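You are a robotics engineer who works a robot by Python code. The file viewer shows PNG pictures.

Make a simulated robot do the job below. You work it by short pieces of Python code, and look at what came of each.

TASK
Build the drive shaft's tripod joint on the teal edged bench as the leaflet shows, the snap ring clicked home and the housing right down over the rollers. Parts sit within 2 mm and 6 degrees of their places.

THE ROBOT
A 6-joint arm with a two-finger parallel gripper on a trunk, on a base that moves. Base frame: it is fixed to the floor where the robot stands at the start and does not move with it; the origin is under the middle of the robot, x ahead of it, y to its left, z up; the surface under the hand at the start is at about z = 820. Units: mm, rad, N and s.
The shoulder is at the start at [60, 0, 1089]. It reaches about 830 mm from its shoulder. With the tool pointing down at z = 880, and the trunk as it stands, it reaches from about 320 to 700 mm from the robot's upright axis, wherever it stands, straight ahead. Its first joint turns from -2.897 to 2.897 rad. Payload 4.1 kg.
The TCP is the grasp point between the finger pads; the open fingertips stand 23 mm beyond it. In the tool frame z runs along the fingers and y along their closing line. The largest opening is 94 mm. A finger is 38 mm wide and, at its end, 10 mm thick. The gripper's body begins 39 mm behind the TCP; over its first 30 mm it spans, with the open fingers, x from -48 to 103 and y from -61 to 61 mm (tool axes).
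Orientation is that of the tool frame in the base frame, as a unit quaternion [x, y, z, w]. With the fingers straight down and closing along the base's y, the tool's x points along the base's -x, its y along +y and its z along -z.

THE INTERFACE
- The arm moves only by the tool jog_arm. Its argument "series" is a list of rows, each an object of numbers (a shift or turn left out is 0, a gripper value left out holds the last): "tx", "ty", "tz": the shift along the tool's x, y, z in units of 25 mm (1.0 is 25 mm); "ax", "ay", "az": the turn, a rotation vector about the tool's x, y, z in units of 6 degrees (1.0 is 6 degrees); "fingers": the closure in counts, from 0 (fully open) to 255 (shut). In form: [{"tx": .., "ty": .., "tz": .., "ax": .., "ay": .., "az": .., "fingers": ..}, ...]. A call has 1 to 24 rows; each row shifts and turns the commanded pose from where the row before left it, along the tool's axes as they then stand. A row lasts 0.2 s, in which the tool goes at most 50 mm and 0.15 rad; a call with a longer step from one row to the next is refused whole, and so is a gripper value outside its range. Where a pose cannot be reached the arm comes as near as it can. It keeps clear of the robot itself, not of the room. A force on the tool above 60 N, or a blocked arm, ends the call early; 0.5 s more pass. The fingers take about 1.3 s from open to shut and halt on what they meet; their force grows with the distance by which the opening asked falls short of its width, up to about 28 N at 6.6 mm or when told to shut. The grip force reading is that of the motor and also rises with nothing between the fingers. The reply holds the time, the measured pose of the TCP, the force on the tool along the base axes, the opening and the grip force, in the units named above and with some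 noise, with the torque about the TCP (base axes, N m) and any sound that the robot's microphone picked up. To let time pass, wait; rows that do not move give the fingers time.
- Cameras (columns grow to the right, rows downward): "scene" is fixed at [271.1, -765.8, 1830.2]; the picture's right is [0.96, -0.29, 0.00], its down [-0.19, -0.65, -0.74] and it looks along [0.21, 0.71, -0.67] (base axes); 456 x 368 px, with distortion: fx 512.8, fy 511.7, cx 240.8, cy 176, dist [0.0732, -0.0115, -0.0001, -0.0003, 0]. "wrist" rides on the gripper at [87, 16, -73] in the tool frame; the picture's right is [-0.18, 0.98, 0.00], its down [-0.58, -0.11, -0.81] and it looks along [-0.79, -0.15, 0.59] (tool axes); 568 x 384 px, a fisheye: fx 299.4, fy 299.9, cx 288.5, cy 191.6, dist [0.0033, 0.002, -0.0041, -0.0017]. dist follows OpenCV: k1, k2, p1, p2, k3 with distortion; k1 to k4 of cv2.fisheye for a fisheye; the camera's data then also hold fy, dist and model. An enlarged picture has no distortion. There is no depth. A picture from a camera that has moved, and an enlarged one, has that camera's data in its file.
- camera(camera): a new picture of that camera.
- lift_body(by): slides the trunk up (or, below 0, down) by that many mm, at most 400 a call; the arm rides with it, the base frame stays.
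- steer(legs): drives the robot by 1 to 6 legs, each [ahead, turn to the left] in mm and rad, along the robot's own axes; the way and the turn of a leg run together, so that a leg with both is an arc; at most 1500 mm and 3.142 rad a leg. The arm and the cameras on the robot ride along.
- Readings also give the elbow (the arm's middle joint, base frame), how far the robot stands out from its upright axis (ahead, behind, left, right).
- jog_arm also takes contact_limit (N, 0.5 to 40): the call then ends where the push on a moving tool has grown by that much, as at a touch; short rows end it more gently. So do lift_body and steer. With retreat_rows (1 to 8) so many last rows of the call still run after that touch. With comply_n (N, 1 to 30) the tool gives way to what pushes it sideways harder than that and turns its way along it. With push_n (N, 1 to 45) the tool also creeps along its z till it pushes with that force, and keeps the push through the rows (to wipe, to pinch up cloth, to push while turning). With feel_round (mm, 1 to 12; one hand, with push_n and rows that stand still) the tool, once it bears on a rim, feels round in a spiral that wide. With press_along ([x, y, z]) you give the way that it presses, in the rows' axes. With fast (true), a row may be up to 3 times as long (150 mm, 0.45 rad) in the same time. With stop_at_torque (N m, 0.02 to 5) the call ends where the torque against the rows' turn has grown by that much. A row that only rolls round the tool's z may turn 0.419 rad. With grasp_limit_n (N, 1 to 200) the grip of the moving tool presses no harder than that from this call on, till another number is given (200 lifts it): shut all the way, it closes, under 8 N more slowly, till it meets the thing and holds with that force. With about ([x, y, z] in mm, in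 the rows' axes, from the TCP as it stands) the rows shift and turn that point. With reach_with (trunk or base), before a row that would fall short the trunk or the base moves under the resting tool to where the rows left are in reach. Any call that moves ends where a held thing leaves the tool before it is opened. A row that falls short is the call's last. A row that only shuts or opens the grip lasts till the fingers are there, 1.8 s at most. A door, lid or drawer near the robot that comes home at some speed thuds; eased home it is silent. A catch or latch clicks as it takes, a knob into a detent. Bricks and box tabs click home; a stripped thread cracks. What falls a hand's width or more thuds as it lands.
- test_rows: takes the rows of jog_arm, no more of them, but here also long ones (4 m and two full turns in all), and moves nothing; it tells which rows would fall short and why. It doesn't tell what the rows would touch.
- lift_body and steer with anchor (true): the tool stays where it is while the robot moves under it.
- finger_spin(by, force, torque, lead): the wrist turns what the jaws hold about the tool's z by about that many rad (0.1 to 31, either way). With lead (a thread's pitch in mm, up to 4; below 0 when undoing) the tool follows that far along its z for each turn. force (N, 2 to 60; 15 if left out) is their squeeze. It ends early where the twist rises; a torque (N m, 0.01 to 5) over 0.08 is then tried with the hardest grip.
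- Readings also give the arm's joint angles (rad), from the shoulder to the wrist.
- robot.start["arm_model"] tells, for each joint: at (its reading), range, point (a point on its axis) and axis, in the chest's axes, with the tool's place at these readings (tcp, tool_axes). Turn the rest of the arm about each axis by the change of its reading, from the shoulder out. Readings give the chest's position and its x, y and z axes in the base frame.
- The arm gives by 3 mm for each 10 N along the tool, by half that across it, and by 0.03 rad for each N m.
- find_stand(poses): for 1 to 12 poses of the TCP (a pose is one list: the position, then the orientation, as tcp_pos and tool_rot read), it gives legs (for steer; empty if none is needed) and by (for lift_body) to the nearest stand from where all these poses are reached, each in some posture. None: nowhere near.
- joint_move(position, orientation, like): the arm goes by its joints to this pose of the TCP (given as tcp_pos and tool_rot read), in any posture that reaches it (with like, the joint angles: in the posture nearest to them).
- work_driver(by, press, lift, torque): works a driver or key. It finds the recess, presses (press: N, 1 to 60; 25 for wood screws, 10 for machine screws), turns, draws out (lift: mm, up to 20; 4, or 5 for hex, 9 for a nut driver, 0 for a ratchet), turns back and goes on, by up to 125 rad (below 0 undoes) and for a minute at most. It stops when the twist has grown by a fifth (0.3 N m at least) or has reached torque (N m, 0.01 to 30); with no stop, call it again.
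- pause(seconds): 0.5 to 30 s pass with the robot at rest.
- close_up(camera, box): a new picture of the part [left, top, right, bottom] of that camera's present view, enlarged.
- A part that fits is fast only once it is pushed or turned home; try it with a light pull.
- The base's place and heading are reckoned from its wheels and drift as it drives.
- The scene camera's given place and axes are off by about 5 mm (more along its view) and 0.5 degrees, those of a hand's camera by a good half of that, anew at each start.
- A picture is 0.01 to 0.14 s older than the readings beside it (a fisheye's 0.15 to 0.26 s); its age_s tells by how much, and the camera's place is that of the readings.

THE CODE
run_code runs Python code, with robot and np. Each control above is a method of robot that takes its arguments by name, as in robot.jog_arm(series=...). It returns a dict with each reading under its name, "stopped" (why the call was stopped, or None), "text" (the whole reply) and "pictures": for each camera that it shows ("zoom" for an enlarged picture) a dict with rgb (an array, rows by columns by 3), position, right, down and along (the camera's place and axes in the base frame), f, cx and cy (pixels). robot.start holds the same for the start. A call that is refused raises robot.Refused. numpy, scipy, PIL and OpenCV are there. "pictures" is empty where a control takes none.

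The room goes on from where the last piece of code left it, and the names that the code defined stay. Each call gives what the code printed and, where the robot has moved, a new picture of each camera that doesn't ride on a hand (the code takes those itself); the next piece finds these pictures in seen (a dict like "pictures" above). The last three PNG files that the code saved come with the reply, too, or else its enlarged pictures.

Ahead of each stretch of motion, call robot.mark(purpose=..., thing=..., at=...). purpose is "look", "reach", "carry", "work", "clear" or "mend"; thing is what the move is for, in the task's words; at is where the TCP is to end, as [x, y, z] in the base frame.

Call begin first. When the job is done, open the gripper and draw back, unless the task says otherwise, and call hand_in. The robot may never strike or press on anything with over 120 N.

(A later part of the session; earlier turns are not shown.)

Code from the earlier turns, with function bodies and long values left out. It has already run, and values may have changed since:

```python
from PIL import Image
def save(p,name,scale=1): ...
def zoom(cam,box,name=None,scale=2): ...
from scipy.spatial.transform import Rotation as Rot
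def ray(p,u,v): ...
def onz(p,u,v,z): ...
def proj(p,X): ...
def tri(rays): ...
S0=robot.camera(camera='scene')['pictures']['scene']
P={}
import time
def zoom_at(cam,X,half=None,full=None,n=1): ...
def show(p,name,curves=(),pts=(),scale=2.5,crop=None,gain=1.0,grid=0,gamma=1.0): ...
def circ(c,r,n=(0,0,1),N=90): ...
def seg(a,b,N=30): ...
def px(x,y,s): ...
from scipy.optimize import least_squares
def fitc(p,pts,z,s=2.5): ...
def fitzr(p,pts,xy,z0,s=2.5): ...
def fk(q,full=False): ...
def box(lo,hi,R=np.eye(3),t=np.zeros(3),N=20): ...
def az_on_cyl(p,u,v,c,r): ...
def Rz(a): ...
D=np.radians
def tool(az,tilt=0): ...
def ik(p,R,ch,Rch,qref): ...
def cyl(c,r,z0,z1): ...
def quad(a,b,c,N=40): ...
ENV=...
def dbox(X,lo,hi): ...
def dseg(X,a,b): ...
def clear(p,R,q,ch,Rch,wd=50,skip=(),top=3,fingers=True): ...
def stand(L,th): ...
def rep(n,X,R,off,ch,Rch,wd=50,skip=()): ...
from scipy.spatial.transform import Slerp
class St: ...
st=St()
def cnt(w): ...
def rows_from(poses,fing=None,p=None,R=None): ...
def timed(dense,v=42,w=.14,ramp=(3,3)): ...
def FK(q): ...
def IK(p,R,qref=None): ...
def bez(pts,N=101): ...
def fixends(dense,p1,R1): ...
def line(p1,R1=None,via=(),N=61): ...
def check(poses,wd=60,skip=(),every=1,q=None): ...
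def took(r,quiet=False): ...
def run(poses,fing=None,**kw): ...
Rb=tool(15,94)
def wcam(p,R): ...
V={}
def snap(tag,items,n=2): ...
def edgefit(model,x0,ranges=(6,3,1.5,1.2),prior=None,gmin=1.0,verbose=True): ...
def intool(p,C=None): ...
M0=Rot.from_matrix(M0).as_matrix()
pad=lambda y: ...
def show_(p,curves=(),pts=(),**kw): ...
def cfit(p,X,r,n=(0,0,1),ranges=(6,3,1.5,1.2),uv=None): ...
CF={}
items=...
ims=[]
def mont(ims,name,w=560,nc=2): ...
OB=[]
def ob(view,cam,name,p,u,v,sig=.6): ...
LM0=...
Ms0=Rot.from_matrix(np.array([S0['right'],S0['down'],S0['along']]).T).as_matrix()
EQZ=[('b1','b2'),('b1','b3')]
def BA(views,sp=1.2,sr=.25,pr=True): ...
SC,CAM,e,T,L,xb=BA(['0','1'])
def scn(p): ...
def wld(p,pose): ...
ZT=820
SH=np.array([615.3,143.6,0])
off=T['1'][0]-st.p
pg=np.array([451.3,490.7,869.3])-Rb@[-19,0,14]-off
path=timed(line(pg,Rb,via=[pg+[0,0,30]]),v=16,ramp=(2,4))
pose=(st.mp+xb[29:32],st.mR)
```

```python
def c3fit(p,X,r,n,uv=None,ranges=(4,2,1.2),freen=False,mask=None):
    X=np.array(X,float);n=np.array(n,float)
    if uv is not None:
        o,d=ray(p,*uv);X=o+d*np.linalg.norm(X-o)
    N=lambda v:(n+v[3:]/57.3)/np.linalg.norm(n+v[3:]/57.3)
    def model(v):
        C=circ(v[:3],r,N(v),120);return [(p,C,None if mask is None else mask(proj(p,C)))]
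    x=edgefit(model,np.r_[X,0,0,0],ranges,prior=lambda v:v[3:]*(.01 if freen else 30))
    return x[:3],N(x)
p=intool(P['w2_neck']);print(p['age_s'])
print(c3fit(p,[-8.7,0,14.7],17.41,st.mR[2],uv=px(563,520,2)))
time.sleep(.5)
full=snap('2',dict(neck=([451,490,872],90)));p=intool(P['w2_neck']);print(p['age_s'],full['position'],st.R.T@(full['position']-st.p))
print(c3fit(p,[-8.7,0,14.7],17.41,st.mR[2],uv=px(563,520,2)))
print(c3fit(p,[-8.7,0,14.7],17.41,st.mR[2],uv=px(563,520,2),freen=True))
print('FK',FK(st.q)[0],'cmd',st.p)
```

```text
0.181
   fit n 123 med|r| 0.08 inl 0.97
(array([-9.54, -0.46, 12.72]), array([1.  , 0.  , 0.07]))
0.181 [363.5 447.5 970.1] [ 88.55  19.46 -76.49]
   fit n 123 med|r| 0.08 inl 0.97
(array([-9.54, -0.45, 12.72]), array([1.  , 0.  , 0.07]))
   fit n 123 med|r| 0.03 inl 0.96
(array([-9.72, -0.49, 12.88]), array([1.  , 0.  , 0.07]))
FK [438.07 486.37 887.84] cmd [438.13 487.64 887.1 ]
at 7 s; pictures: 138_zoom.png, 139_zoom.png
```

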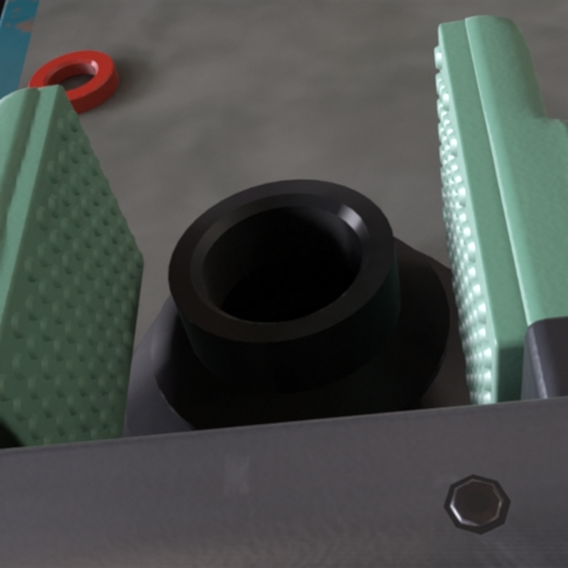

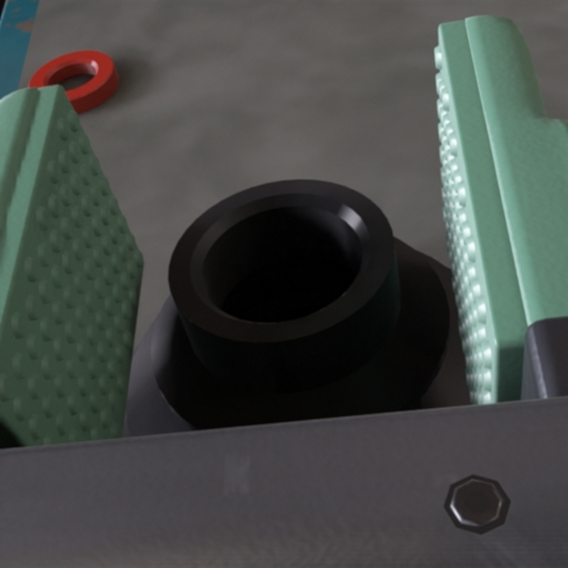

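```python
def grip(c,**kw):
    r=robot.jog_arm(series=[{'fingers':int(c)}],**kw);took(r);return r
r=grip(255)
full=snap('3',dict(neck=([451,490,872],90)));p=intool(P['w3_neck'])
bc,bn=c3fit(p,[-9.5,0,12.7],17.41,st.mR[2],freen=True);print(bc,bn.tolist())
Rp=tool(160,-86);pp=SH+[0,0,996]-Rp@bc
qa=IK(st.p,st.R);qb=IK(st.p+[0,-10,110],st.R);qd=IK(pp,Rp,[0,0,0,-2.2,1.2,2.8]);qc=IK(pp+[-20,40,50],Rp,qd)
qb[5]+=.2;qc[5]-=.3
dense=fixends([FK(q) for q in bez([qa,qb,qc,qd],201)],pp,Rp)
path=timed(dense,v=35,w=.145,ramp=(3,3));print(len(path))
check(path,wd=34,skip=['boot'],every=2)
rim=circ(bc-59.3*bn,47,bn)
print([round((p+rim@R.T)[:,2].min()-ZT) for p,R in path])
print(robot.test_rows(series=rows_from(path[1::2]))['text'])
```

```text
t 7.8 tcp [437.1 486.8 886.5] meas-cmd [-1.03 -0.84 -0.6 ] rot(deg) [-0.19 -0.03 -0.2 ] F [-0.3, 0.8, -0.2] M [-0.03, 0.02, 0.02] w 33.8 g 28.1 stopped None
   >> mean force: [-0.07, -0.15, 0.21]
   >> joints allow a turn about the tool's z of: [3.316, -2.618]
   fit n 109 med|r| 0.49 inl 0.50
[-9.14 -0.14 11.91] [0.9958518980411408, 0.028362261028632627, 0.08645564942327902]
25
0 [440. 487. 898.] [-1.13  1.2   1.48 -2.24  1.34 -0.34] dq 0.03 lim 0.62 [(16.0, 'wrist', 'table'), (18.1, 'fore', 'table')]
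2 [456. 471. 936.] [-1.09  1.09  1.55 -2.23  1.31 -0.13] dq 0.13 lim 0.63 [(54.3, 'wrist', 'table'), (56.9, 'fore', 'table')]
4 [477. 446. 959.] [-1.04  1.01  1.61 -2.21  1.29  0.13] dq 0.13 lim 0.65 [(79.3, 'body', 'cross'), (79.6, 'wrist', 'table')]
6 [497. 418. 975.] [-0.99  0.95  1.66 -2.2   1.28  0.39] dq 0.13 lim 0.66 [(88.5, 'body', 'cross'), (94.8, 'body', 'table')]
8 [515. 389. 987.] [-0.94  0.91  1.7  -2.19  1.26  0.66] dq 0.13 lim 0.68 [(98.4, 'body', 'cross'), (105.3, 'body', 'table')]
10 [531. 359. 996.] [-0.89  0.87  1.73 -2.17  1.25  0.92] dq 0.13 lim 0.69 [(110.5, 'body', 'cross'), (117.4, 'body', 'table')]
12 [ 546.  328. 1002.] [-0.83  0.83  1.77 -2.17  1.24  1.19] dq 0.14 lim 0.70 [(124.2, 'body', 'cross'), (127.8, 'body', 'table')]
14 [ 560.  297. 1007.] [-0.78  0.8   1.79 -2.16  1.23  1.47] dq 0.14 lim 0.70 [(119.0, 'cam', 'table'), (123.0, 'body', 'A')]
16 [ 571.  265. 1010.] [-0.72  0.78  1.82 -2.15  1.22  1.74] dq 0.14 lim 0.71 [(96.9, 'f2', 'shaft'), (99.7, 'cam', 'table')]
18 [ 582.  233. 1010.] [-0.66  0.76  1.85 -2.15  1.21  2.02] dq 0.14 lim 0.71 [(64.6, 'f2', 'shaft'), (76.7, 'f1', 'shaft')]
20 [ 590.  200. 1008.] [-0.61  0.76  1.87 -2.16  1.21  2.3 ] dq 0.14 lim 0.70 [(37.0, 'f2', 'shaft'), (49.3, 'f1', 'shaft')]
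22 [ 599.  166. 1000.] [-0.54  0.76  1.88 -2.17  1.2   2.6 ] dq 0.15 lim 0.40 [(18.8, 'f2', 'shaft'), (22.6, 'f1', 'shaft')]
24 [604. 148. 988.] [-0.5   0.79  1.89 -2.21  1.2   2.77] dq 0.06 lim 0.23 [(6.7, 'f2', 'shaft'), (7.1, 'f1', 'shaft')]
[8, 24, 37, 48, 57, 65, 75, 84, 95, 106, 117, 129, 142, 155, 167, 180, 192, 204, 215, 225, 233, 239, 242, 240, 234]
every row is in reach
at 8 s; pictures: scene, 142_zoom.png, 143_zoom.png
```

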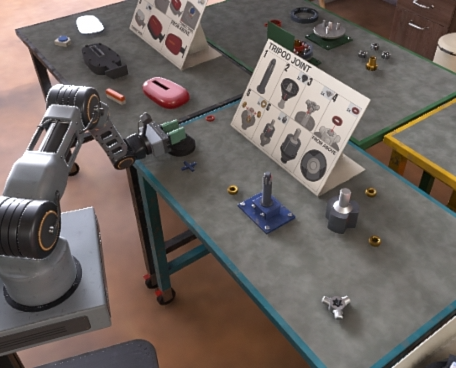

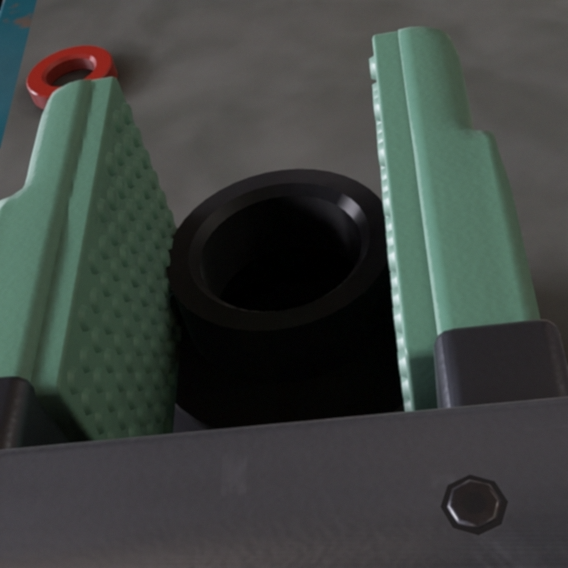

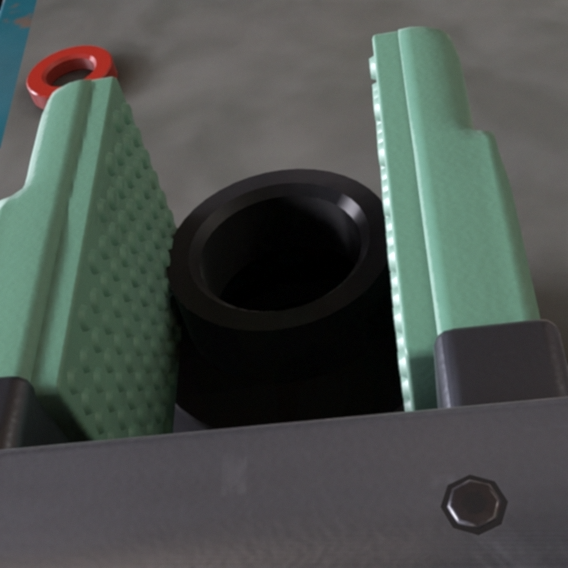

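```python
bc=np.array([-9.5,0,12.7])
pp=SH+[0,0,1000]-Rp@bc
qd=IK(pp,Rp,[0,0,0,-2.2,1.2,2.8]);qc=IK(pp+[-20,40,50],Rp,qd);qc[5]-=.3
dense=fixends([FK(q) for q in bez([qa,qb,qc,qd],201)],pp,Rp)
path=timed(dense,v=35,w=.148,ramp=(2.5,3));print(len(path))
if len(path)>24: path=timed(dense,v=35,w=.149,ramp=(2,2.5));print(len(path))
robot.mark(purpose='carry',thing='boot',at=pp.tolist())
r=run(path)
full=snap('4',dict(neck=(SH+[0,0,982],110),tip=(SH+[0,0,955],60)))
P['s4']=zoom_at('scene',SH+[-15,0,1000],n=2)
show(full,'a.png',scale=2);show(wld(P['w4_neck'],(st.mp,st.mR)),'b.png',[circ(L['top'],6.2),circ(st.mp+st.mR@bc,17.4)],scale=2,gamma=.7);show(scn(P['s4']),'c.png',[circ(L['top'],6.2),circ(st.mp+st.mR@bc+[0,0,59.3],47)],gamma=.8)
```

```text
24
t 13.1 tcp [603.4 147.8 990.3] meas-cmd [ 0.63 -0.36 -1.11] rot(deg) [ 0.11  0.02 -0.22] F [0.1, -0.7, -0.7] M [0.0, -0.01, -0.01] w 33.8 g 27.6 stopped None
   >> joints allow a turn about the tool's z of: [0.175, -5.76]
at 13 s; pictures: scene, a.png, b.png, c.png
```

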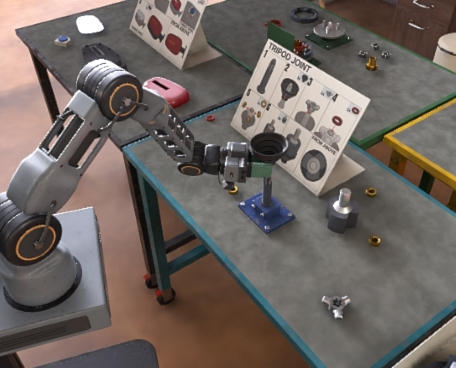

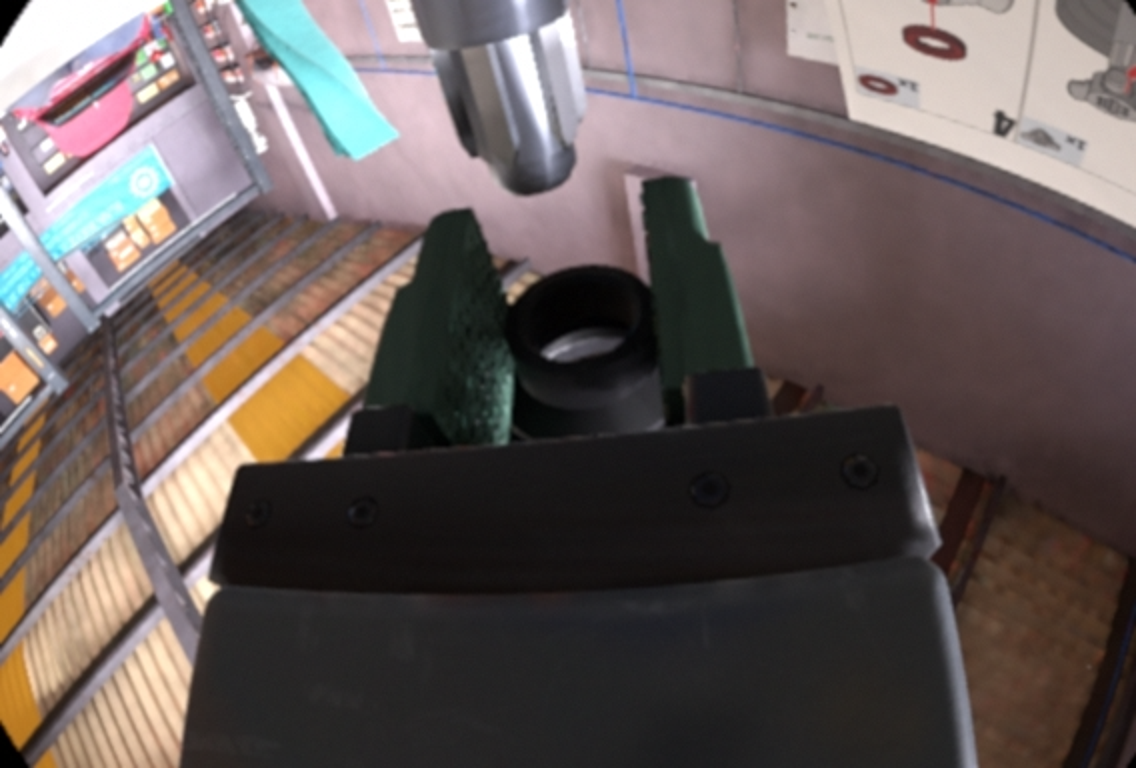

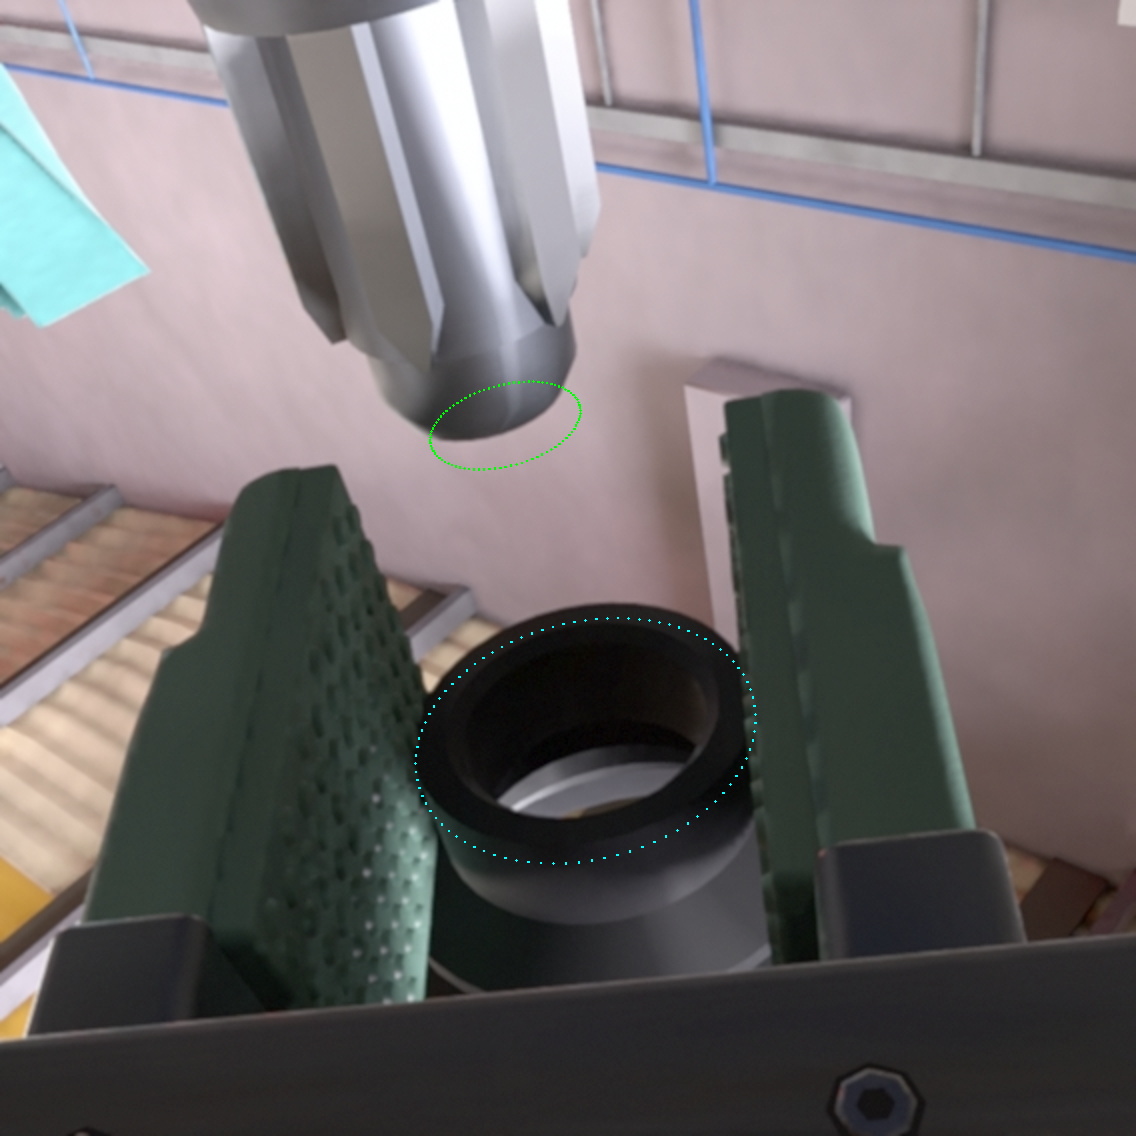

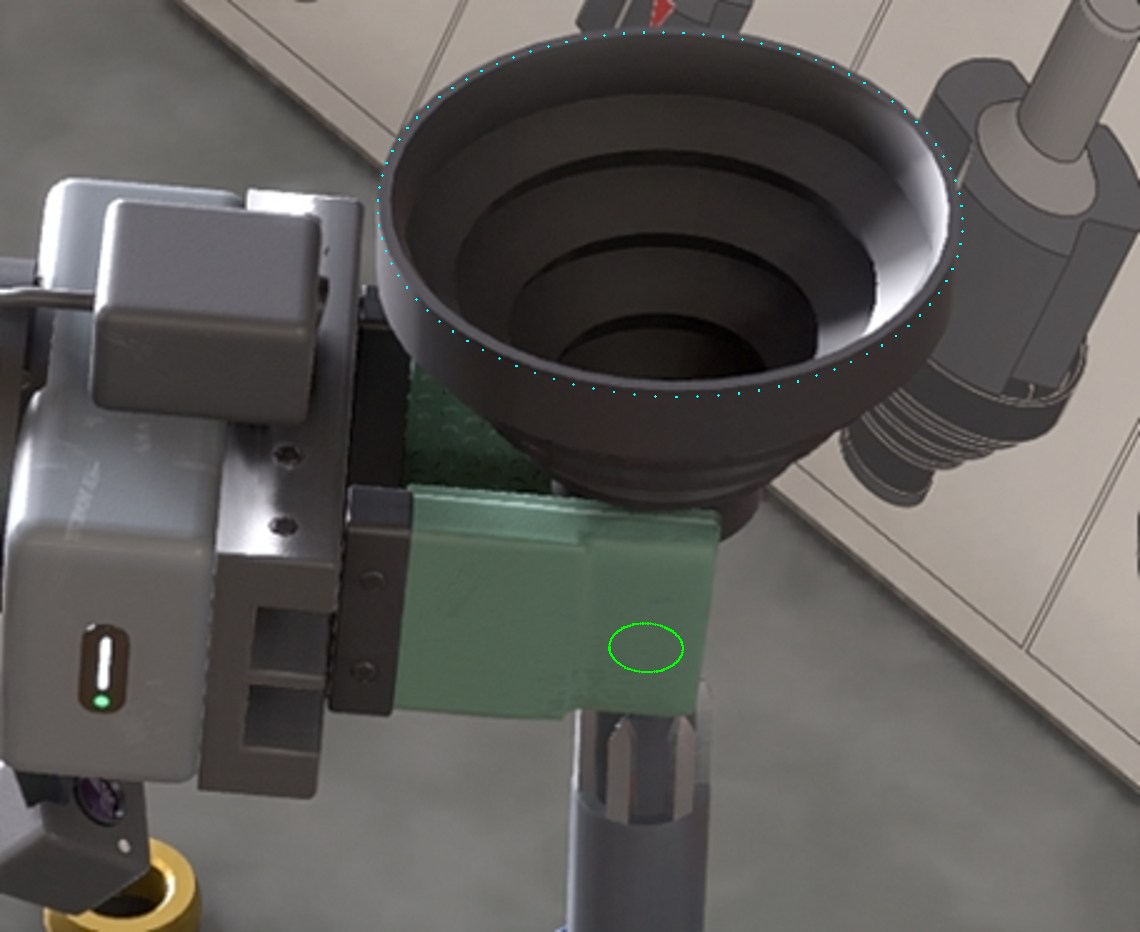

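```python
def sil(p,a,b,r,N=25):
    a,b=np.array(a,float),np.array(b,float);n=(b-a)/np.linalg.norm(b-a);v=np.array(p['position'])-a;v-=n*(v@n);d=np.linalg.norm(v);v/=d;u=np.cross(n,v)
    return [seg(a+o,b+o,N) for o in (r*(v*r/d+s*u*np.sqrt(1-(r/d)**2)) for s in(1,-1))]
def arc(p,c,r,n,a0,a1,N=40):
    """arc by angle from the side that faces the camera"""
    c=np.array(c,float);n=np.array(n,float);v=np.array(p['position'])-c;v-=n*(v@n);v/=np.linalg.norm(v);u=np.cross(n,v);t=D(np.linspace(a0,a1,N))
    return c+r*(np.outer(np.cos(t),v)+np.outer(np.sin(t),u))
def mshow(model,x,p,**kw): return show_(p,[C for q,C,m in model(x) if q is p for C in [C if m is None else C[m]]],**kw)
UP=np.array([0,0,1.])
# shaft model in the scene and first wrist picture
ps=scn(P['s0_shaft']);pw=wld(P['w0_shafttop'],T['0'])
def m_sh(v):
    c=np.array([v[0],v[1],0]);o=[]
    for p in(ps,pw):
        o+=[(p,C,None) for C in sil(p,c+UP*880,c+UP*930,v[2])+[circ(c+UP*v[3],v[4],N=40),arc(p,c+UP*v[5],v[2],UP,-70,70)]]
    o+=[(ps,arc(ps,c+UP*v[6],v[7],UP,-120,120),None)]
    return o
xs=edgefit(m_sh,[615.3,143.6,12,963.5,6.2,933.6,859.5,18],(2,1.2,1.2));print('shaft',xs)
ims=[mshow(m_sh,xs,ps),mshow(m_sh,xs,pw,scale=2)]
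up=st.mR[2];p4=intool(P['w4_tip']);pn=intool(P['w4_neck'])
def m_tip(v):
    t=v[:3];h=xs[3]-xs[5]
    return [(p4,C,None) for C in sil(p4,t-up*(h+1),t-up*(h+16),xs[2])+[arc(p4,t-up*h,xs[2],up,-75,75),arc(p4,t,xs[4],up,-50,50)]]
t0=st.mR.T@(L['top']-st.mp)+[3,-.7,0]
xt=edgefit(m_tip,t0,(8,4,2,1.2));print('tip in tool',xt,'->world',st.mp+st.mR@xt)
def m_nk(v): return [(pn,arc(pn,v[:3],17.41,up,115,245),None),(pn,arc(pn,v[:3],v[3],up,-35,35,20)+up*1.5,None),(pn,arc(pn,v[:3]+up*v[4],17.41,up,-70,70),None)]
xn=edgefit(m_nk,[-9.5,0,14,12.6,11.3],(3,2,1.2),prior=lambda v:np.array([(v[0]+9.5)*3]));print('neck in tool',xn)
ims+=[mshow(m_tip,xt,p4,scale=2),mshow(m_nk,xn,pn,crop=[170,260,420,510],gamma=.5)]
mont(ims,'a.png',700)
s4=scn(P['s4']);cr=st.mp+st.mR@xn[:3]+UP*59.3
print('rim scene',cfit(s4,cr,46.8,ranges=(3,1.2)),'pred',cr)
```

```text
fit n 299 med|r| 0.17 inl 0.89
shaft [615.43 143.52  11.94 963.39   6.42 934.   860.41  18.03]
   fit n 70 med|r| 0.17 inl 0.84
tip in tool [29.55 -0.53 13.39] ->world [613.81 143.46 959.88]
   fit n 101 med|r| 0.09 inl 0.90
neck in tool [-9.43 -0.31 15.13 12.91 12.67]
rim scene (array([ 617.65,  144.11, 1057.94]), np.float64(46.309567078253025)) pred [ 618.07  142.05 1057.94]
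at 13 s; pictures: a.png
```

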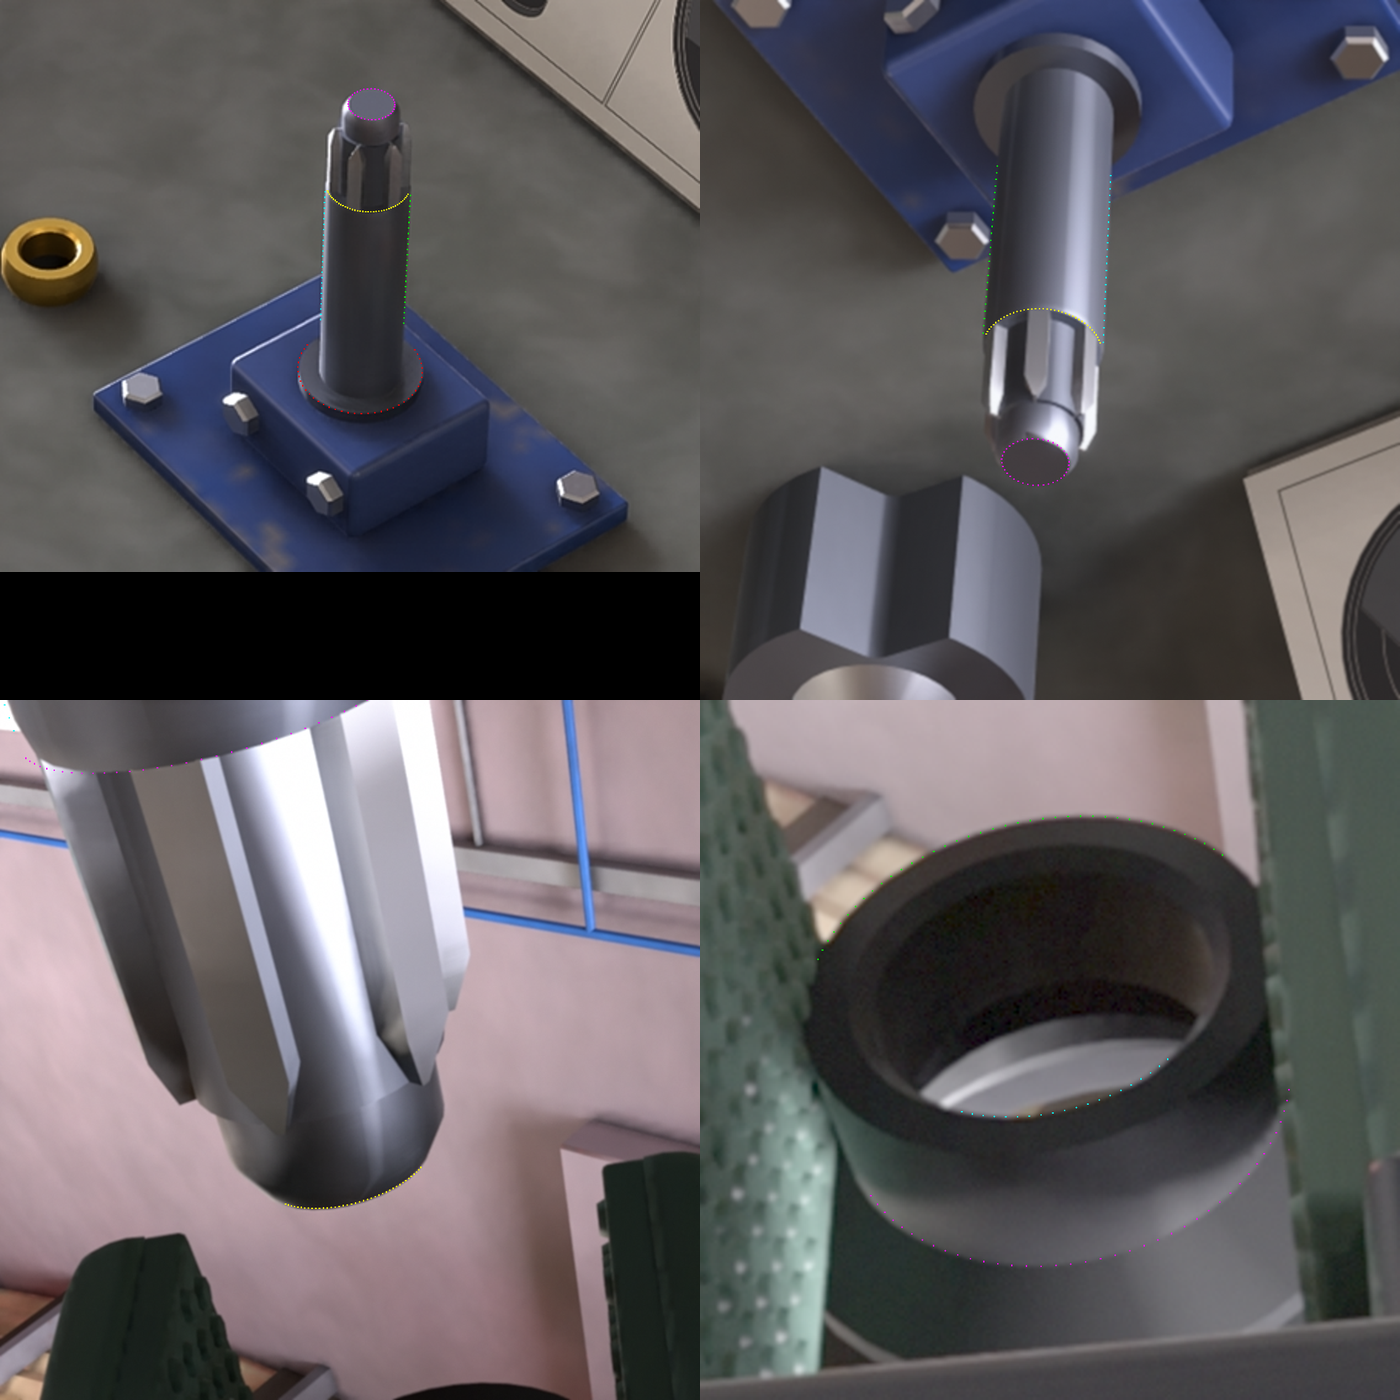

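```python
SH=np.array([615.4,143.5,0]);dz_=np.array([.94,-.342,0]);dy_=np.array([.342,.94,0])
p1=st.p-2.2*dz_-.6*dy_;p2=p1.copy();p2[2]=965;p3=p1.copy();p3[2]=935.5
robot.mark(purpose='carry',thing='boot',at=p3.tolist())
path=[(st.p+(p2-st.p)*t,st.R) for t in(.25,.5,.75,1)]+[(p2+(p3-p2)*t,st.R) for t in np.linspace(0,1,8)[1:]]
check(path[-1:],wd=34,skip=['boot'])
r=run(path,contact_limit=6)
full=snap('5',dict(neck=(SH+[0,0,940],100)))
P['s5']=zoom_at('scene',SH+[-40,10,925],half=55,n=2)
show(P['w5_neck'],'a.png',scale=2,gamma=.6);show(P['s5'],'b.png',gamma=.8)
```

```text
0 [600. 148. 936.] [-0.51  0.93  1.84 -2.23  1.26  2.85] dq 0.15 lim 0.16 [(4.4, 'cam', 'table'), (4.5, 'f1', 'shaft')]
t 15.8 tcp [600.1 147.3 937.4] meas-cmd [-0.4  -1.05  1.9 ] rot(deg) [ 0.02 -0.05 -0.13] F [2.1, -0.4, -0.2] M [0.02, 0.01, -0.02] w 33.8 g 28.2 stopped None
   >> joints allow a turn about the tool's z of: [0.175, -5.76]
at 16 s; pictures: scene, a.png, b.png
```

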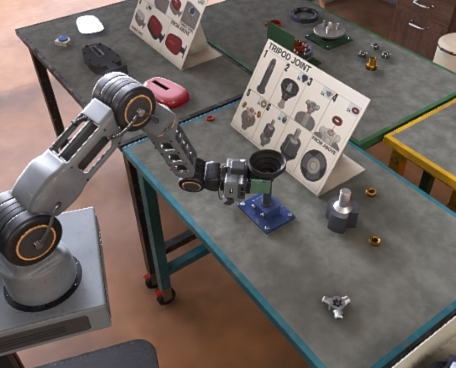

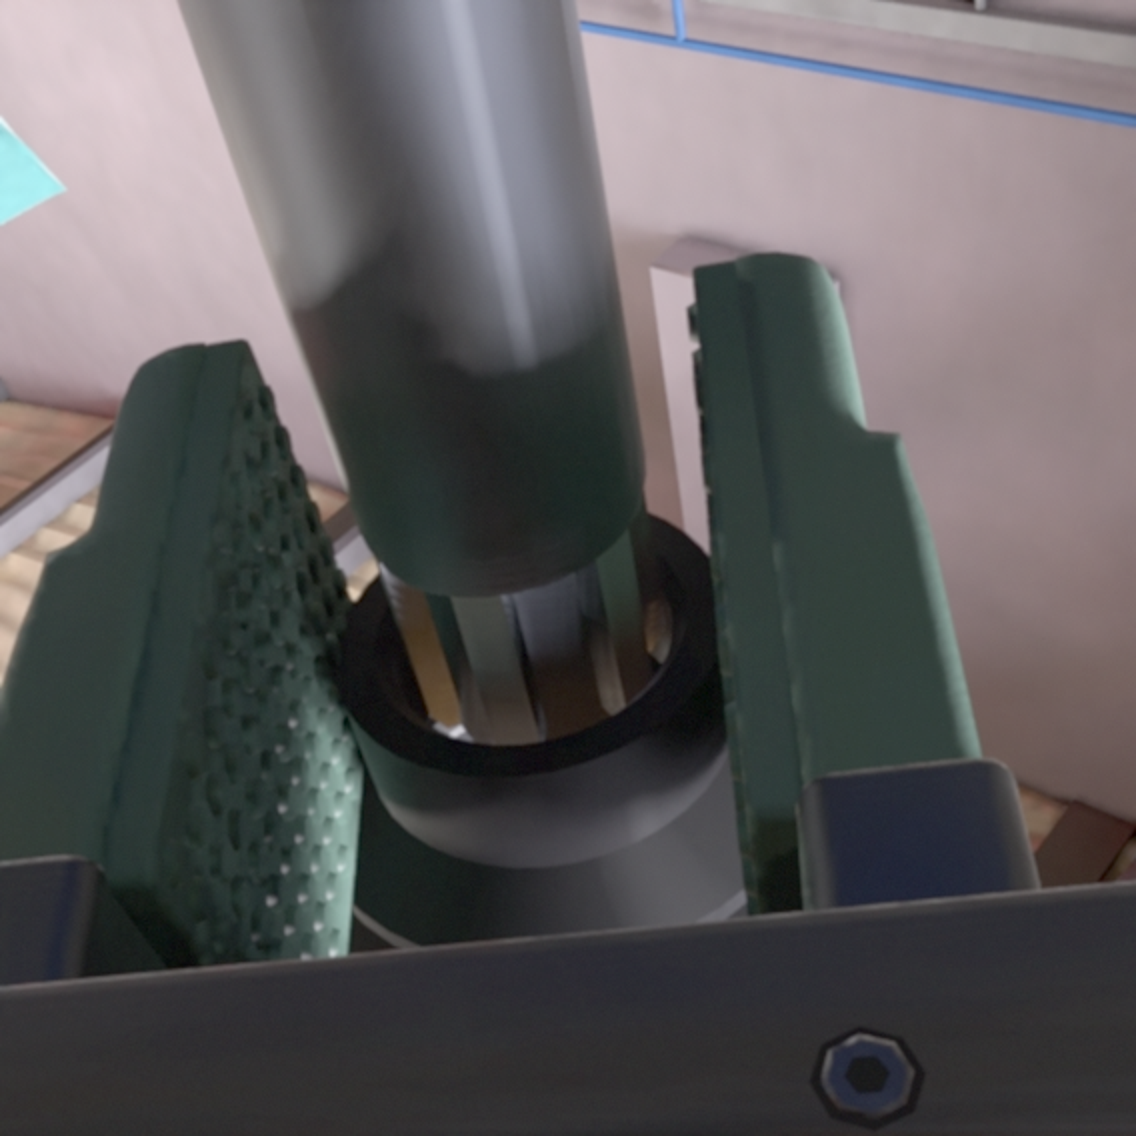

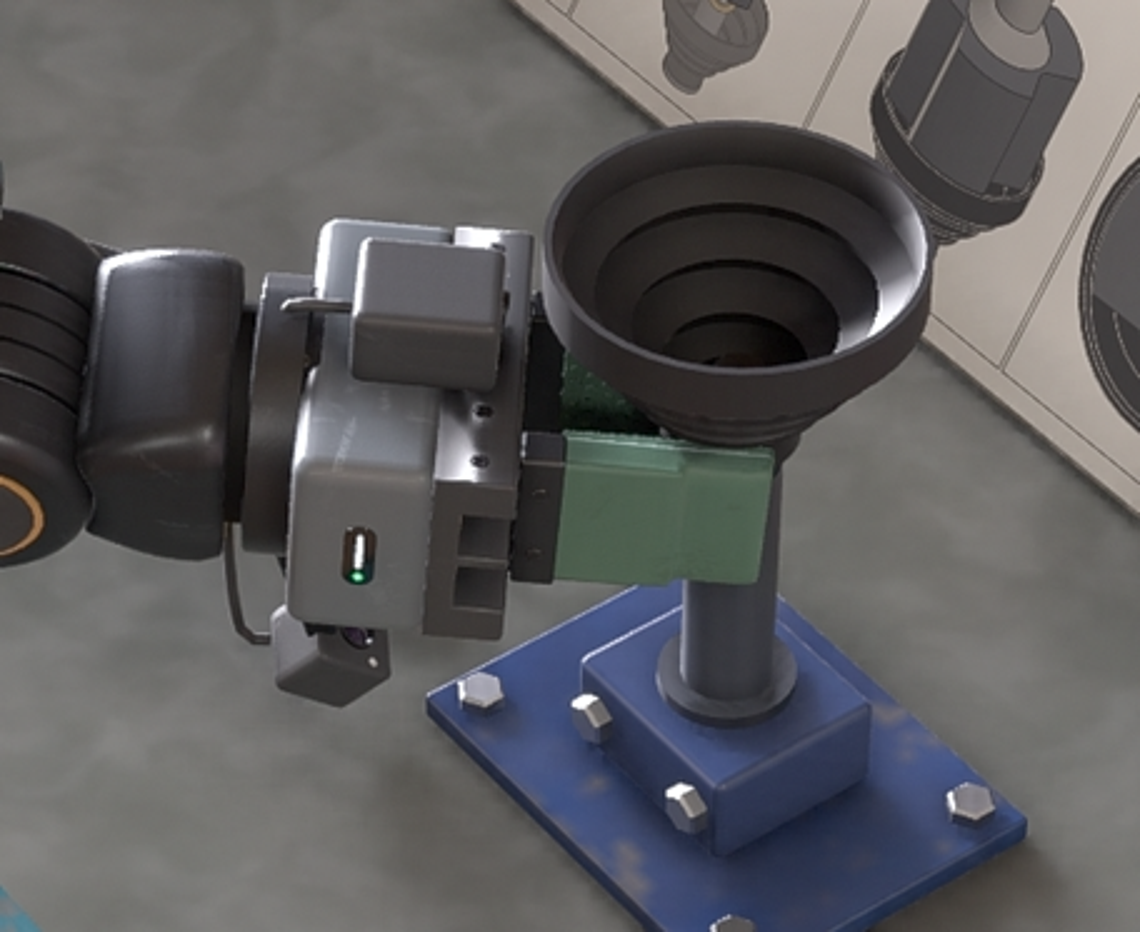

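```python
prof=np.array([[0,17.4],[12.3,17.4],[16.2,24.5],[19,24.5],[27,32.8],[30,32.8],[38.3,40.9],[41,40.9],[46,46.6],[59.3,46.6]])
hh=np.arange(0,59.4,1.);BP=np.vstack([circ([0,0,h],np.interp(h,*prof.T),N=180) for h in hh])
def rest(p,R,wd):
    bx={'f':([-19,wd/2,-39],[19,wd/2+12,23]),'body':([-27,-1,-90],[27,53,-39]),'box':([-48,-1,-85],[-24,22,-43])}
    for z in np.arange(975,859,-1.):
        X=(BP+SH+[0,0,z]-p)@R;X[:,1]=np.abs(X[:,1])
        for n,(lo,hi) in bx.items():
            if (dbox(X,lo,hi)==0).any(): return z,n
    return 860,'seated'
c0=st.p+st.R@[-19,0,14.3]
path=[];fing=[];n=14
for i in range(1,n+1):
    t=i/n;u=np.clip((i-3)/(n-3),0,1)
    wd=38+ (88-38)*(i-1)/(n-1)
    R=tool(160,-86+28*u);c=c0-[0,0,(c0[2]-897)*u**1.15]
    path.append((c-R@[-19,0,14.3+8*min(1,2*u)],R));fing.append(cnt(wd))
    print(i,round(wd),rest(*path[-1],wd),clear(*path[-1],IK(*path[-1]),st.ch,st.Rch,wd,['boot'],3),IK(*path[-1]))
```

```text
1 38 (np.float64(940.0), 'f') [(4.4, 'cam', 'table'), (6.5, 'f1', 'shaft'), (7.5, 'f2', 'shaft')] [-0.51  0.93  1.84 -2.23  1.26  2.85]
2 42 (np.float64(939.0), 'f') [(4.4, 'cam', 'table'), (8.5, 'f1', 'shaft'), (9.5, 'f2', 'shaft')] [-0.51  0.93  1.84 -2.23  1.26  2.85]
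3 46 (np.float64(938.0), 'f') [(4.4, 'cam', 'table'), (10.4, 'f1', 'shaft'), (11.4, 'f2', 'shaft')] [-0.51  0.93  1.84 -2.23  1.26  2.85]
4 50 (np.float64(933.0), 'f') [(5.6, 'cam', 'table'), (12.3, 'f1', 'shaft'), (13.3, 'f2', 'shaft')] [-0.51  0.91  1.85 -2.21  1.22  2.84]
5 53 (np.float64(925.0), 'f') [(6.4, 'cam', 'table'), (14.2, 'f1', 'shaft'), (15.2, 'f2', 'shaft')] [-0.51  0.9   1.86 -2.19  1.17  2.83]
6 57 (np.float64(918.0), 'f') [(7.2, 'cam', 'table'), (16.2, 'f1', 'shaft'), (17.2, 'f2', 'shaft')] [-0.51  0.88  1.86 -2.17  1.13  2.81]
7 61 (np.float64(912.0), 'f') [(8.1, 'cam', 'table'), (18.1, 'f1', 'shaft'), (19.1, 'f2', 'shaft')] [-0.51  0.87  1.87 -2.15  1.08  2.8 ]
8 65 (np.float64(905.0), 'f') [(9.1, 'cam', 'table'), (20.0, 'f1', 'shaft'), (21.0, 'f2', 'shaft')] [-0.51  0.86  1.87 -2.13  1.04  2.79]
9 69 (np.float64(896.0), 'f') [(10.1, 'cam', 'table'), (21.9, 'f1', 'shaft'), (23.0, 'f2', 'shaft')] [-0.51  0.85  1.88 -2.11  0.99  2.77]
10 73 (np.float64(889.0), 'f') [(10.9, 'cam', 'table'), (23.9, 'f1', 'shaft'), (24.9, 'f2', 'shaft')] [-0.51  0.85  1.87 -2.09  0.94  2.75]
11 76 (np.float64(882.0), 'f') [(11.7, 'cam', 'table'), (25.8, 'f1', 'shaft'), (26.5, 'brk', 'table')] [-0.5   0.84  1.87 -2.07  0.9   2.73]
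12 80 (np.float64(919.0), 'box') [(12.6, 'cam', 'table'), (23.1, 'f1', 'fix'), (25.2, 'f2', 'fix')] [-0.5   0.84  1.86 -2.04  0.85  2.7 ]
13 84 (np.float64(917.0), 'box') [(13.6, 'cam', 'table'), (20.4, 'f1', 'fix'), (23.0, 'f2', 'fix')] [-0.49  0.84  1.86 -2.01  0.8   2.67]
14 88 (np.float64(918.0), 'box') [(14.6, 'cam', 'table'), (18.8, 'f1', 'fix'), (21.9, 'f2', 'fix')] [-0.49  0.83  1.85 -1.98  0.76  2.64]
at 16 s; pictures: none, as the robot has not moved
```

```python
path=[];fing=[]
for i in range(1,n+1):
    u=np.clip((i-3)/(n-3),0,1); wd=38+(88-38)*(i-1)/(n-1)
    R=tool(160,-86+26*u);c=c0-[0,0,(c0[2]-896)*u**1.15]
    path.append((c-R@[-19,0,14.3+8*min(1,2*u)],R));fing.append(cnt(wd))
check(path,wd=88,skip=['boot'],every=4)
robot.mark(purpose='carry',thing='boot',at=path[-1][0].tolist())
r=run(path,fing,contact_limit=12)
full=snap('6',dict(neck=(SH+[0,0,875],100)))
P['s6']=zoom_at('scene',SH+[-10,5,895],half=45,n=2)
show(full,'a.png',scale=2,gamma=.7);show(scn(P['s6']),'b.png',[circ(SH+UP*919.7,46.5)],gamma=.8)
```

```text
0 [600. 148. 936.] [-0.51  0.93  1.84 -2.23  1.26  2.85] dq 0.00 lim 0.16 [(4.4, 'cam', 'table'), (15.8, 'cam', 'fix')]
4 [596. 150. 929.] [-0.51  0.9   1.86 -2.19  1.18  2.83] dq 0.04 lim 0.17 [(5.5, 'cam', 'table'), (21.9, 'brk', 'table')]
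8 [590. 152. 914.] [-0.51  0.86  1.87 -2.12  1.01  2.78] dq 0.04 lim 0.22 [(6.9, 'cam', 'table'), (22.5, 'brk', 'table')]
12 [588. 153. 895.] [-0.5   0.85  1.86 -2.04  0.84  2.7 ] dq 0.04 lim 0.30 [(7.9, 'cam', 'table'), (19.9, 'f1', 'fix')]
13 [588. 153. 891.] [-0.49  0.85  1.85 -2.02  0.8   2.68] dq 0.04 lim 0.32 [(8.2, 'cam', 'table'), (17.3, 'f1', 'fix')]
t 19.4 tcp [588.2 151.7 890.6] meas-cmd [ 0.13 -1.17 -0.1 ] rot(deg) [ 0.16 -0.08 -0.1 ] F [0.3, -0.5, 0.3] M [-0.01, 0.03, 0.01] w 87.8 g 0.1 stopped None
   >> joints allow a turn about the tool's z of: [0.349, -5.585]
at 19 s; pictures: scene, a.png, b.png
```

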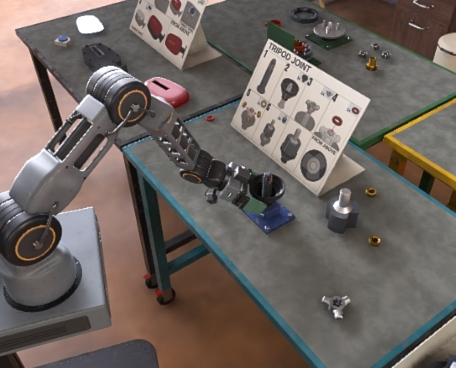

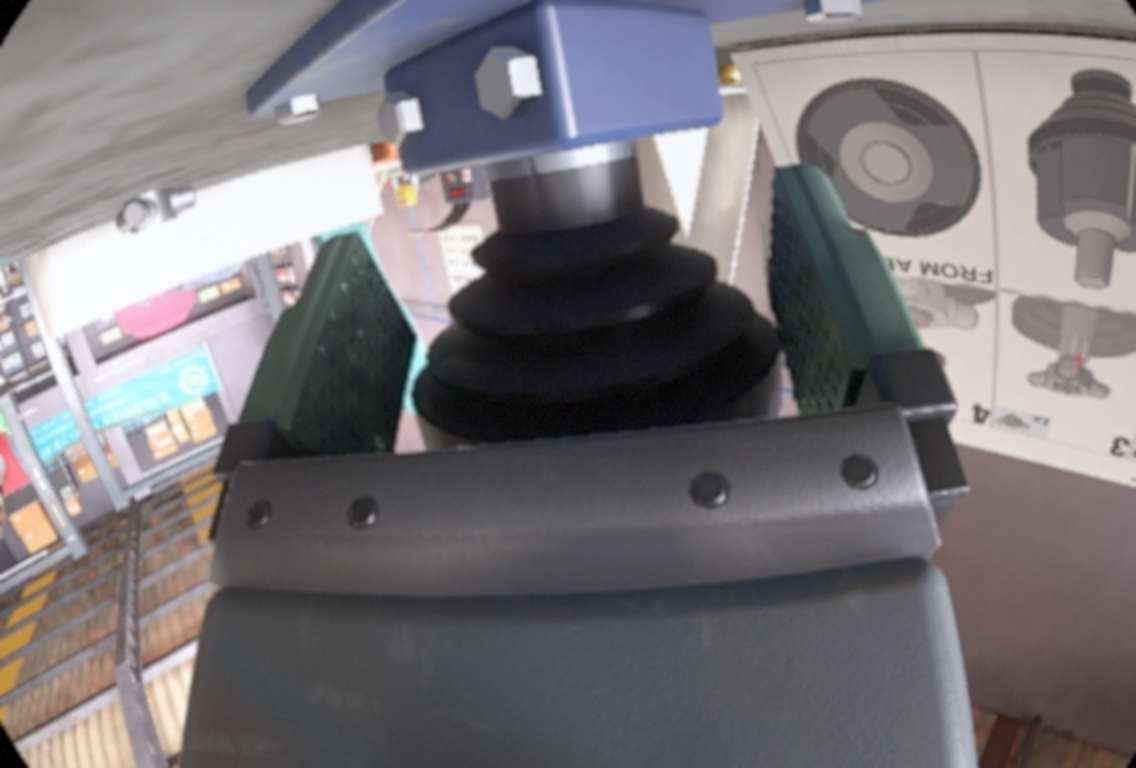

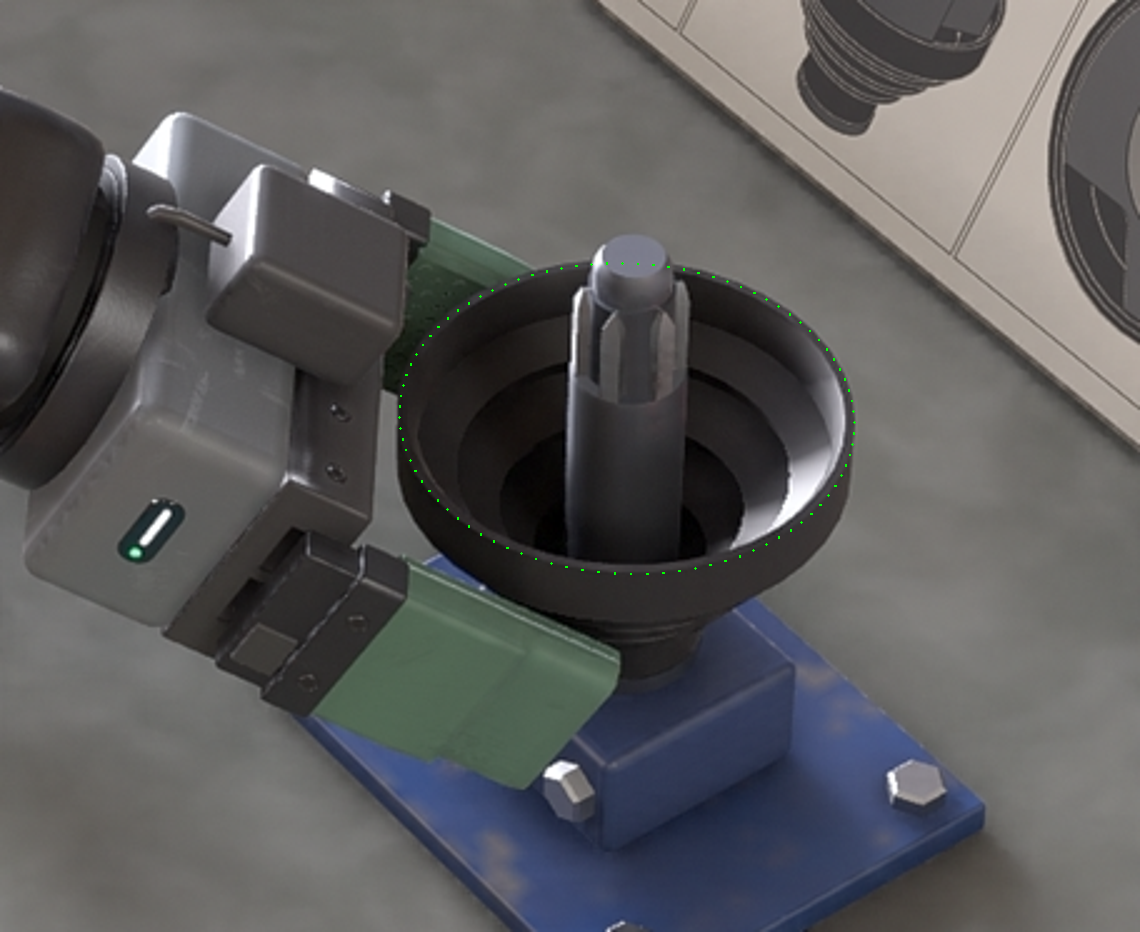

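```python
ENV['boot']=np.vstack([circ(SH+UP*(860.4+h),np.interp(h,*prof.T),N=60) for h in (0,8,16,27,38,46,52,59.3)])
def hdir(a): return np.array([np.cos(D(a)),np.sin(D(a)),0])
def spider_top(c,a,Ro=17.3,Rs=12,Rb=9.3,hw=2.2,M=np.eye(3)):
    o=[circ([0,0,0],Ro,N=90)]
    for k in range(6):
        d=hdir(a+60*k);t=hdir(a+60*k+90)
        o+=[seg(d*(Rb+.5)+s*hw*t,d*(Rs-.7)+s*hw*t,5) for s in(1,-1)]+[seg(d*Rs-.6*hw*t,d*Rs+.6*hw*t,4)]
    return [C@M.T+c for C in o]
ps=scn(P['s0_spider']);c,r=fitc(ps,[(466,437),(575,347),(699,455),(590,546)],842)
m=lambda v:[(ps,C,None) for C in spider_top(np.array([v[0],v[1],842]),v[2],v[3],v[4],9.3,v[5])]
xsp=edgefit(m,[c[0],c[1],13.5,17.3,12,2.2],(2,1.2,1.2));print(xsp)
mshow(m,xsp,ps,crop=[125,110,325,300]).save('a.png')
SPc=np.array([xsp[0],xsp[1],842])
Rs=tool(xsp[2]+150);pgs=np.r_[SPc[:2],0]-7*Rs[:,1]+UP*(820+3+23);ppre=pgs+UP*50
pb=st.p-st.R[:,2]*110
pts=bez([st.p,pb,pb+[10,-120,70],ppre+[-30,60,60],ppre],121);sl=Slerp([0,1],Rot.from_matrix([st.R,Rs]))
sm=lambda t:np.clip(t,0,1)**2*(3-2*np.clip(t,0,1))
dense=[(p,sl(sm((t-.02)/.6)).as_matrix()) for p,t in zip(pts,np.linspace(0,1,121))]
path=timed(dense,v=40,w=.12);print(len(path));check(path,wd=90)
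print(robot.test_rows(series=rows_from(path+[(pgs,Rs)]))['text'])
```

```text
fit n 174 med|r| 0.11 inl 0.87
[ 669.17 -188.75   13.39   17.51   11.75    2.28]
18
0 [578. 156. 897.] [-0.51  0.82  1.89 -2.    0.8   2.68] dq 0.04 lim 0.32 [(0.6, 'f1', 'boot'), (2.6, 'f2', 'boot')]
1 [559. 157. 913.] [-0.53  0.73  1.96 -1.94  0.76  2.64] dq 0.08 lim 0.36 [(2.6, 'f1', 'boot'), (12.7, 'f2', 'boot')]
2 [545. 150. 928.] [-0.5   0.63  2.01 -1.82  0.64  2.5 ] dq 0.14 lim 0.50 [(5.8, 'f1', 'boot'), (28.4, 'f2', 'boot')]
3 [538. 140. 938.] [-0.46  0.57  2.03 -1.64  0.53  2.29] dq 0.21 lim 0.54 [(9.6, 'f1', 'boot'), (32.9, 'f1', 'shaft')]
4 [535. 128. 946.] [-0.41  0.52  2.02 -1.37  0.44  1.98] dq 0.31 lim 0.55 [(12.9, 'f1', 'boot'), (30.0, 'f1', 'shaft')]
5 [535. 114. 953.] [-0.36  0.49  1.99 -1.    0.4   1.56] dq 0.41 lim 0.57 [(16.1, 'f1', 'boot'), (27.1, 'f1', 'shaft')]
6 [536.  99. 959.] [-0.29  0.48  1.95 -0.62  0.43  1.14] dq 0.43 lim 0.62 [(18.8, 'f1', 'boot'), (23.7, 'f1', 'shaft')]
7 [539.  80. 963.] [-0.23  0.49  1.89 -0.34  0.52  0.8 ] dq 0.33 lim 0.68 [(22.1, 'f1', 'boot'), (25.7, 'f1', 'shaft')]
8 [545.  58. 966.] [-0.15  0.52  1.81 -0.16  0.65  0.57] dq 0.23 lim 0.76 [(26.3, 'f1', 'boot'), (36.1, 'f1', 'shaft')]
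9 [555.  29. 968.] [-0.07  0.57  1.69 -0.05  0.79  0.4 ] dq 0.17 lim 0.87 [(35.4, 'f1', 'boot'), (57.6, 'f1', 'shaft')]
10 [569.  -6. 967.] [ 0.01  0.64  1.57 -0.01  0.91  0.28] dq 0.12 lim 0.99 [(57.5, 'f1', 'boot'), (86.9, 'f1', 'shaft')]
11 [585. -41. 962.] [0.08 0.71 1.48 0.   0.96 0.21] dq 0.10 lim 1.05 [(83.1, 'f1', 'boot'), (115.3, 'f1', 'shaft')]
12 [601. -74. 955.] [0.14 0.78 1.37 0.   0.99 0.15] dq 0.10 lim 1.02 [(104.3, 'f2', 'spider'), (111.4, 'f1', 'boot')]
13 [ 618. -106.  945.] [0.19 0.86 1.25 0.   1.03 0.1 ] dq 0.13 lim 0.98 [(83.1, 'f2', 'spider'), (102.4, 'f1', 'table')]
14 [ 636. -138.  933.] [0.23 0.97 1.09 0.   1.08 0.06] dq 0.15 lim 0.93 [(67.9, 'f2', 'spider'), (87.7, 'f1', 'spider')]
15 [ 652. -168.  917.] [0.28 1.09 0.9  0.   1.14 0.01] dq 0.19 lim 0.86 [(52.1, 'f2', 'spider'), (58.5, 'f1', 'spider')]
16 [ 663. -187.  904.] [ 0.3   1.2   0.75  0.    1.2  -0.01] dq 0.16 lim 0.71 [(39.8, 'f2', 'spider'), (40.5, 'f1', 'spider')]
17 [ 667. -195.  896.] [ 0.31  1.26  0.65 -0.    1.23 -0.02] dq 0.09 lim 0.62 [(31.3, 'f1', 'spider'), (34.8, 'f2', 'spider')]
every row is in reach
at 19 s; pictures: scene, a.png
```

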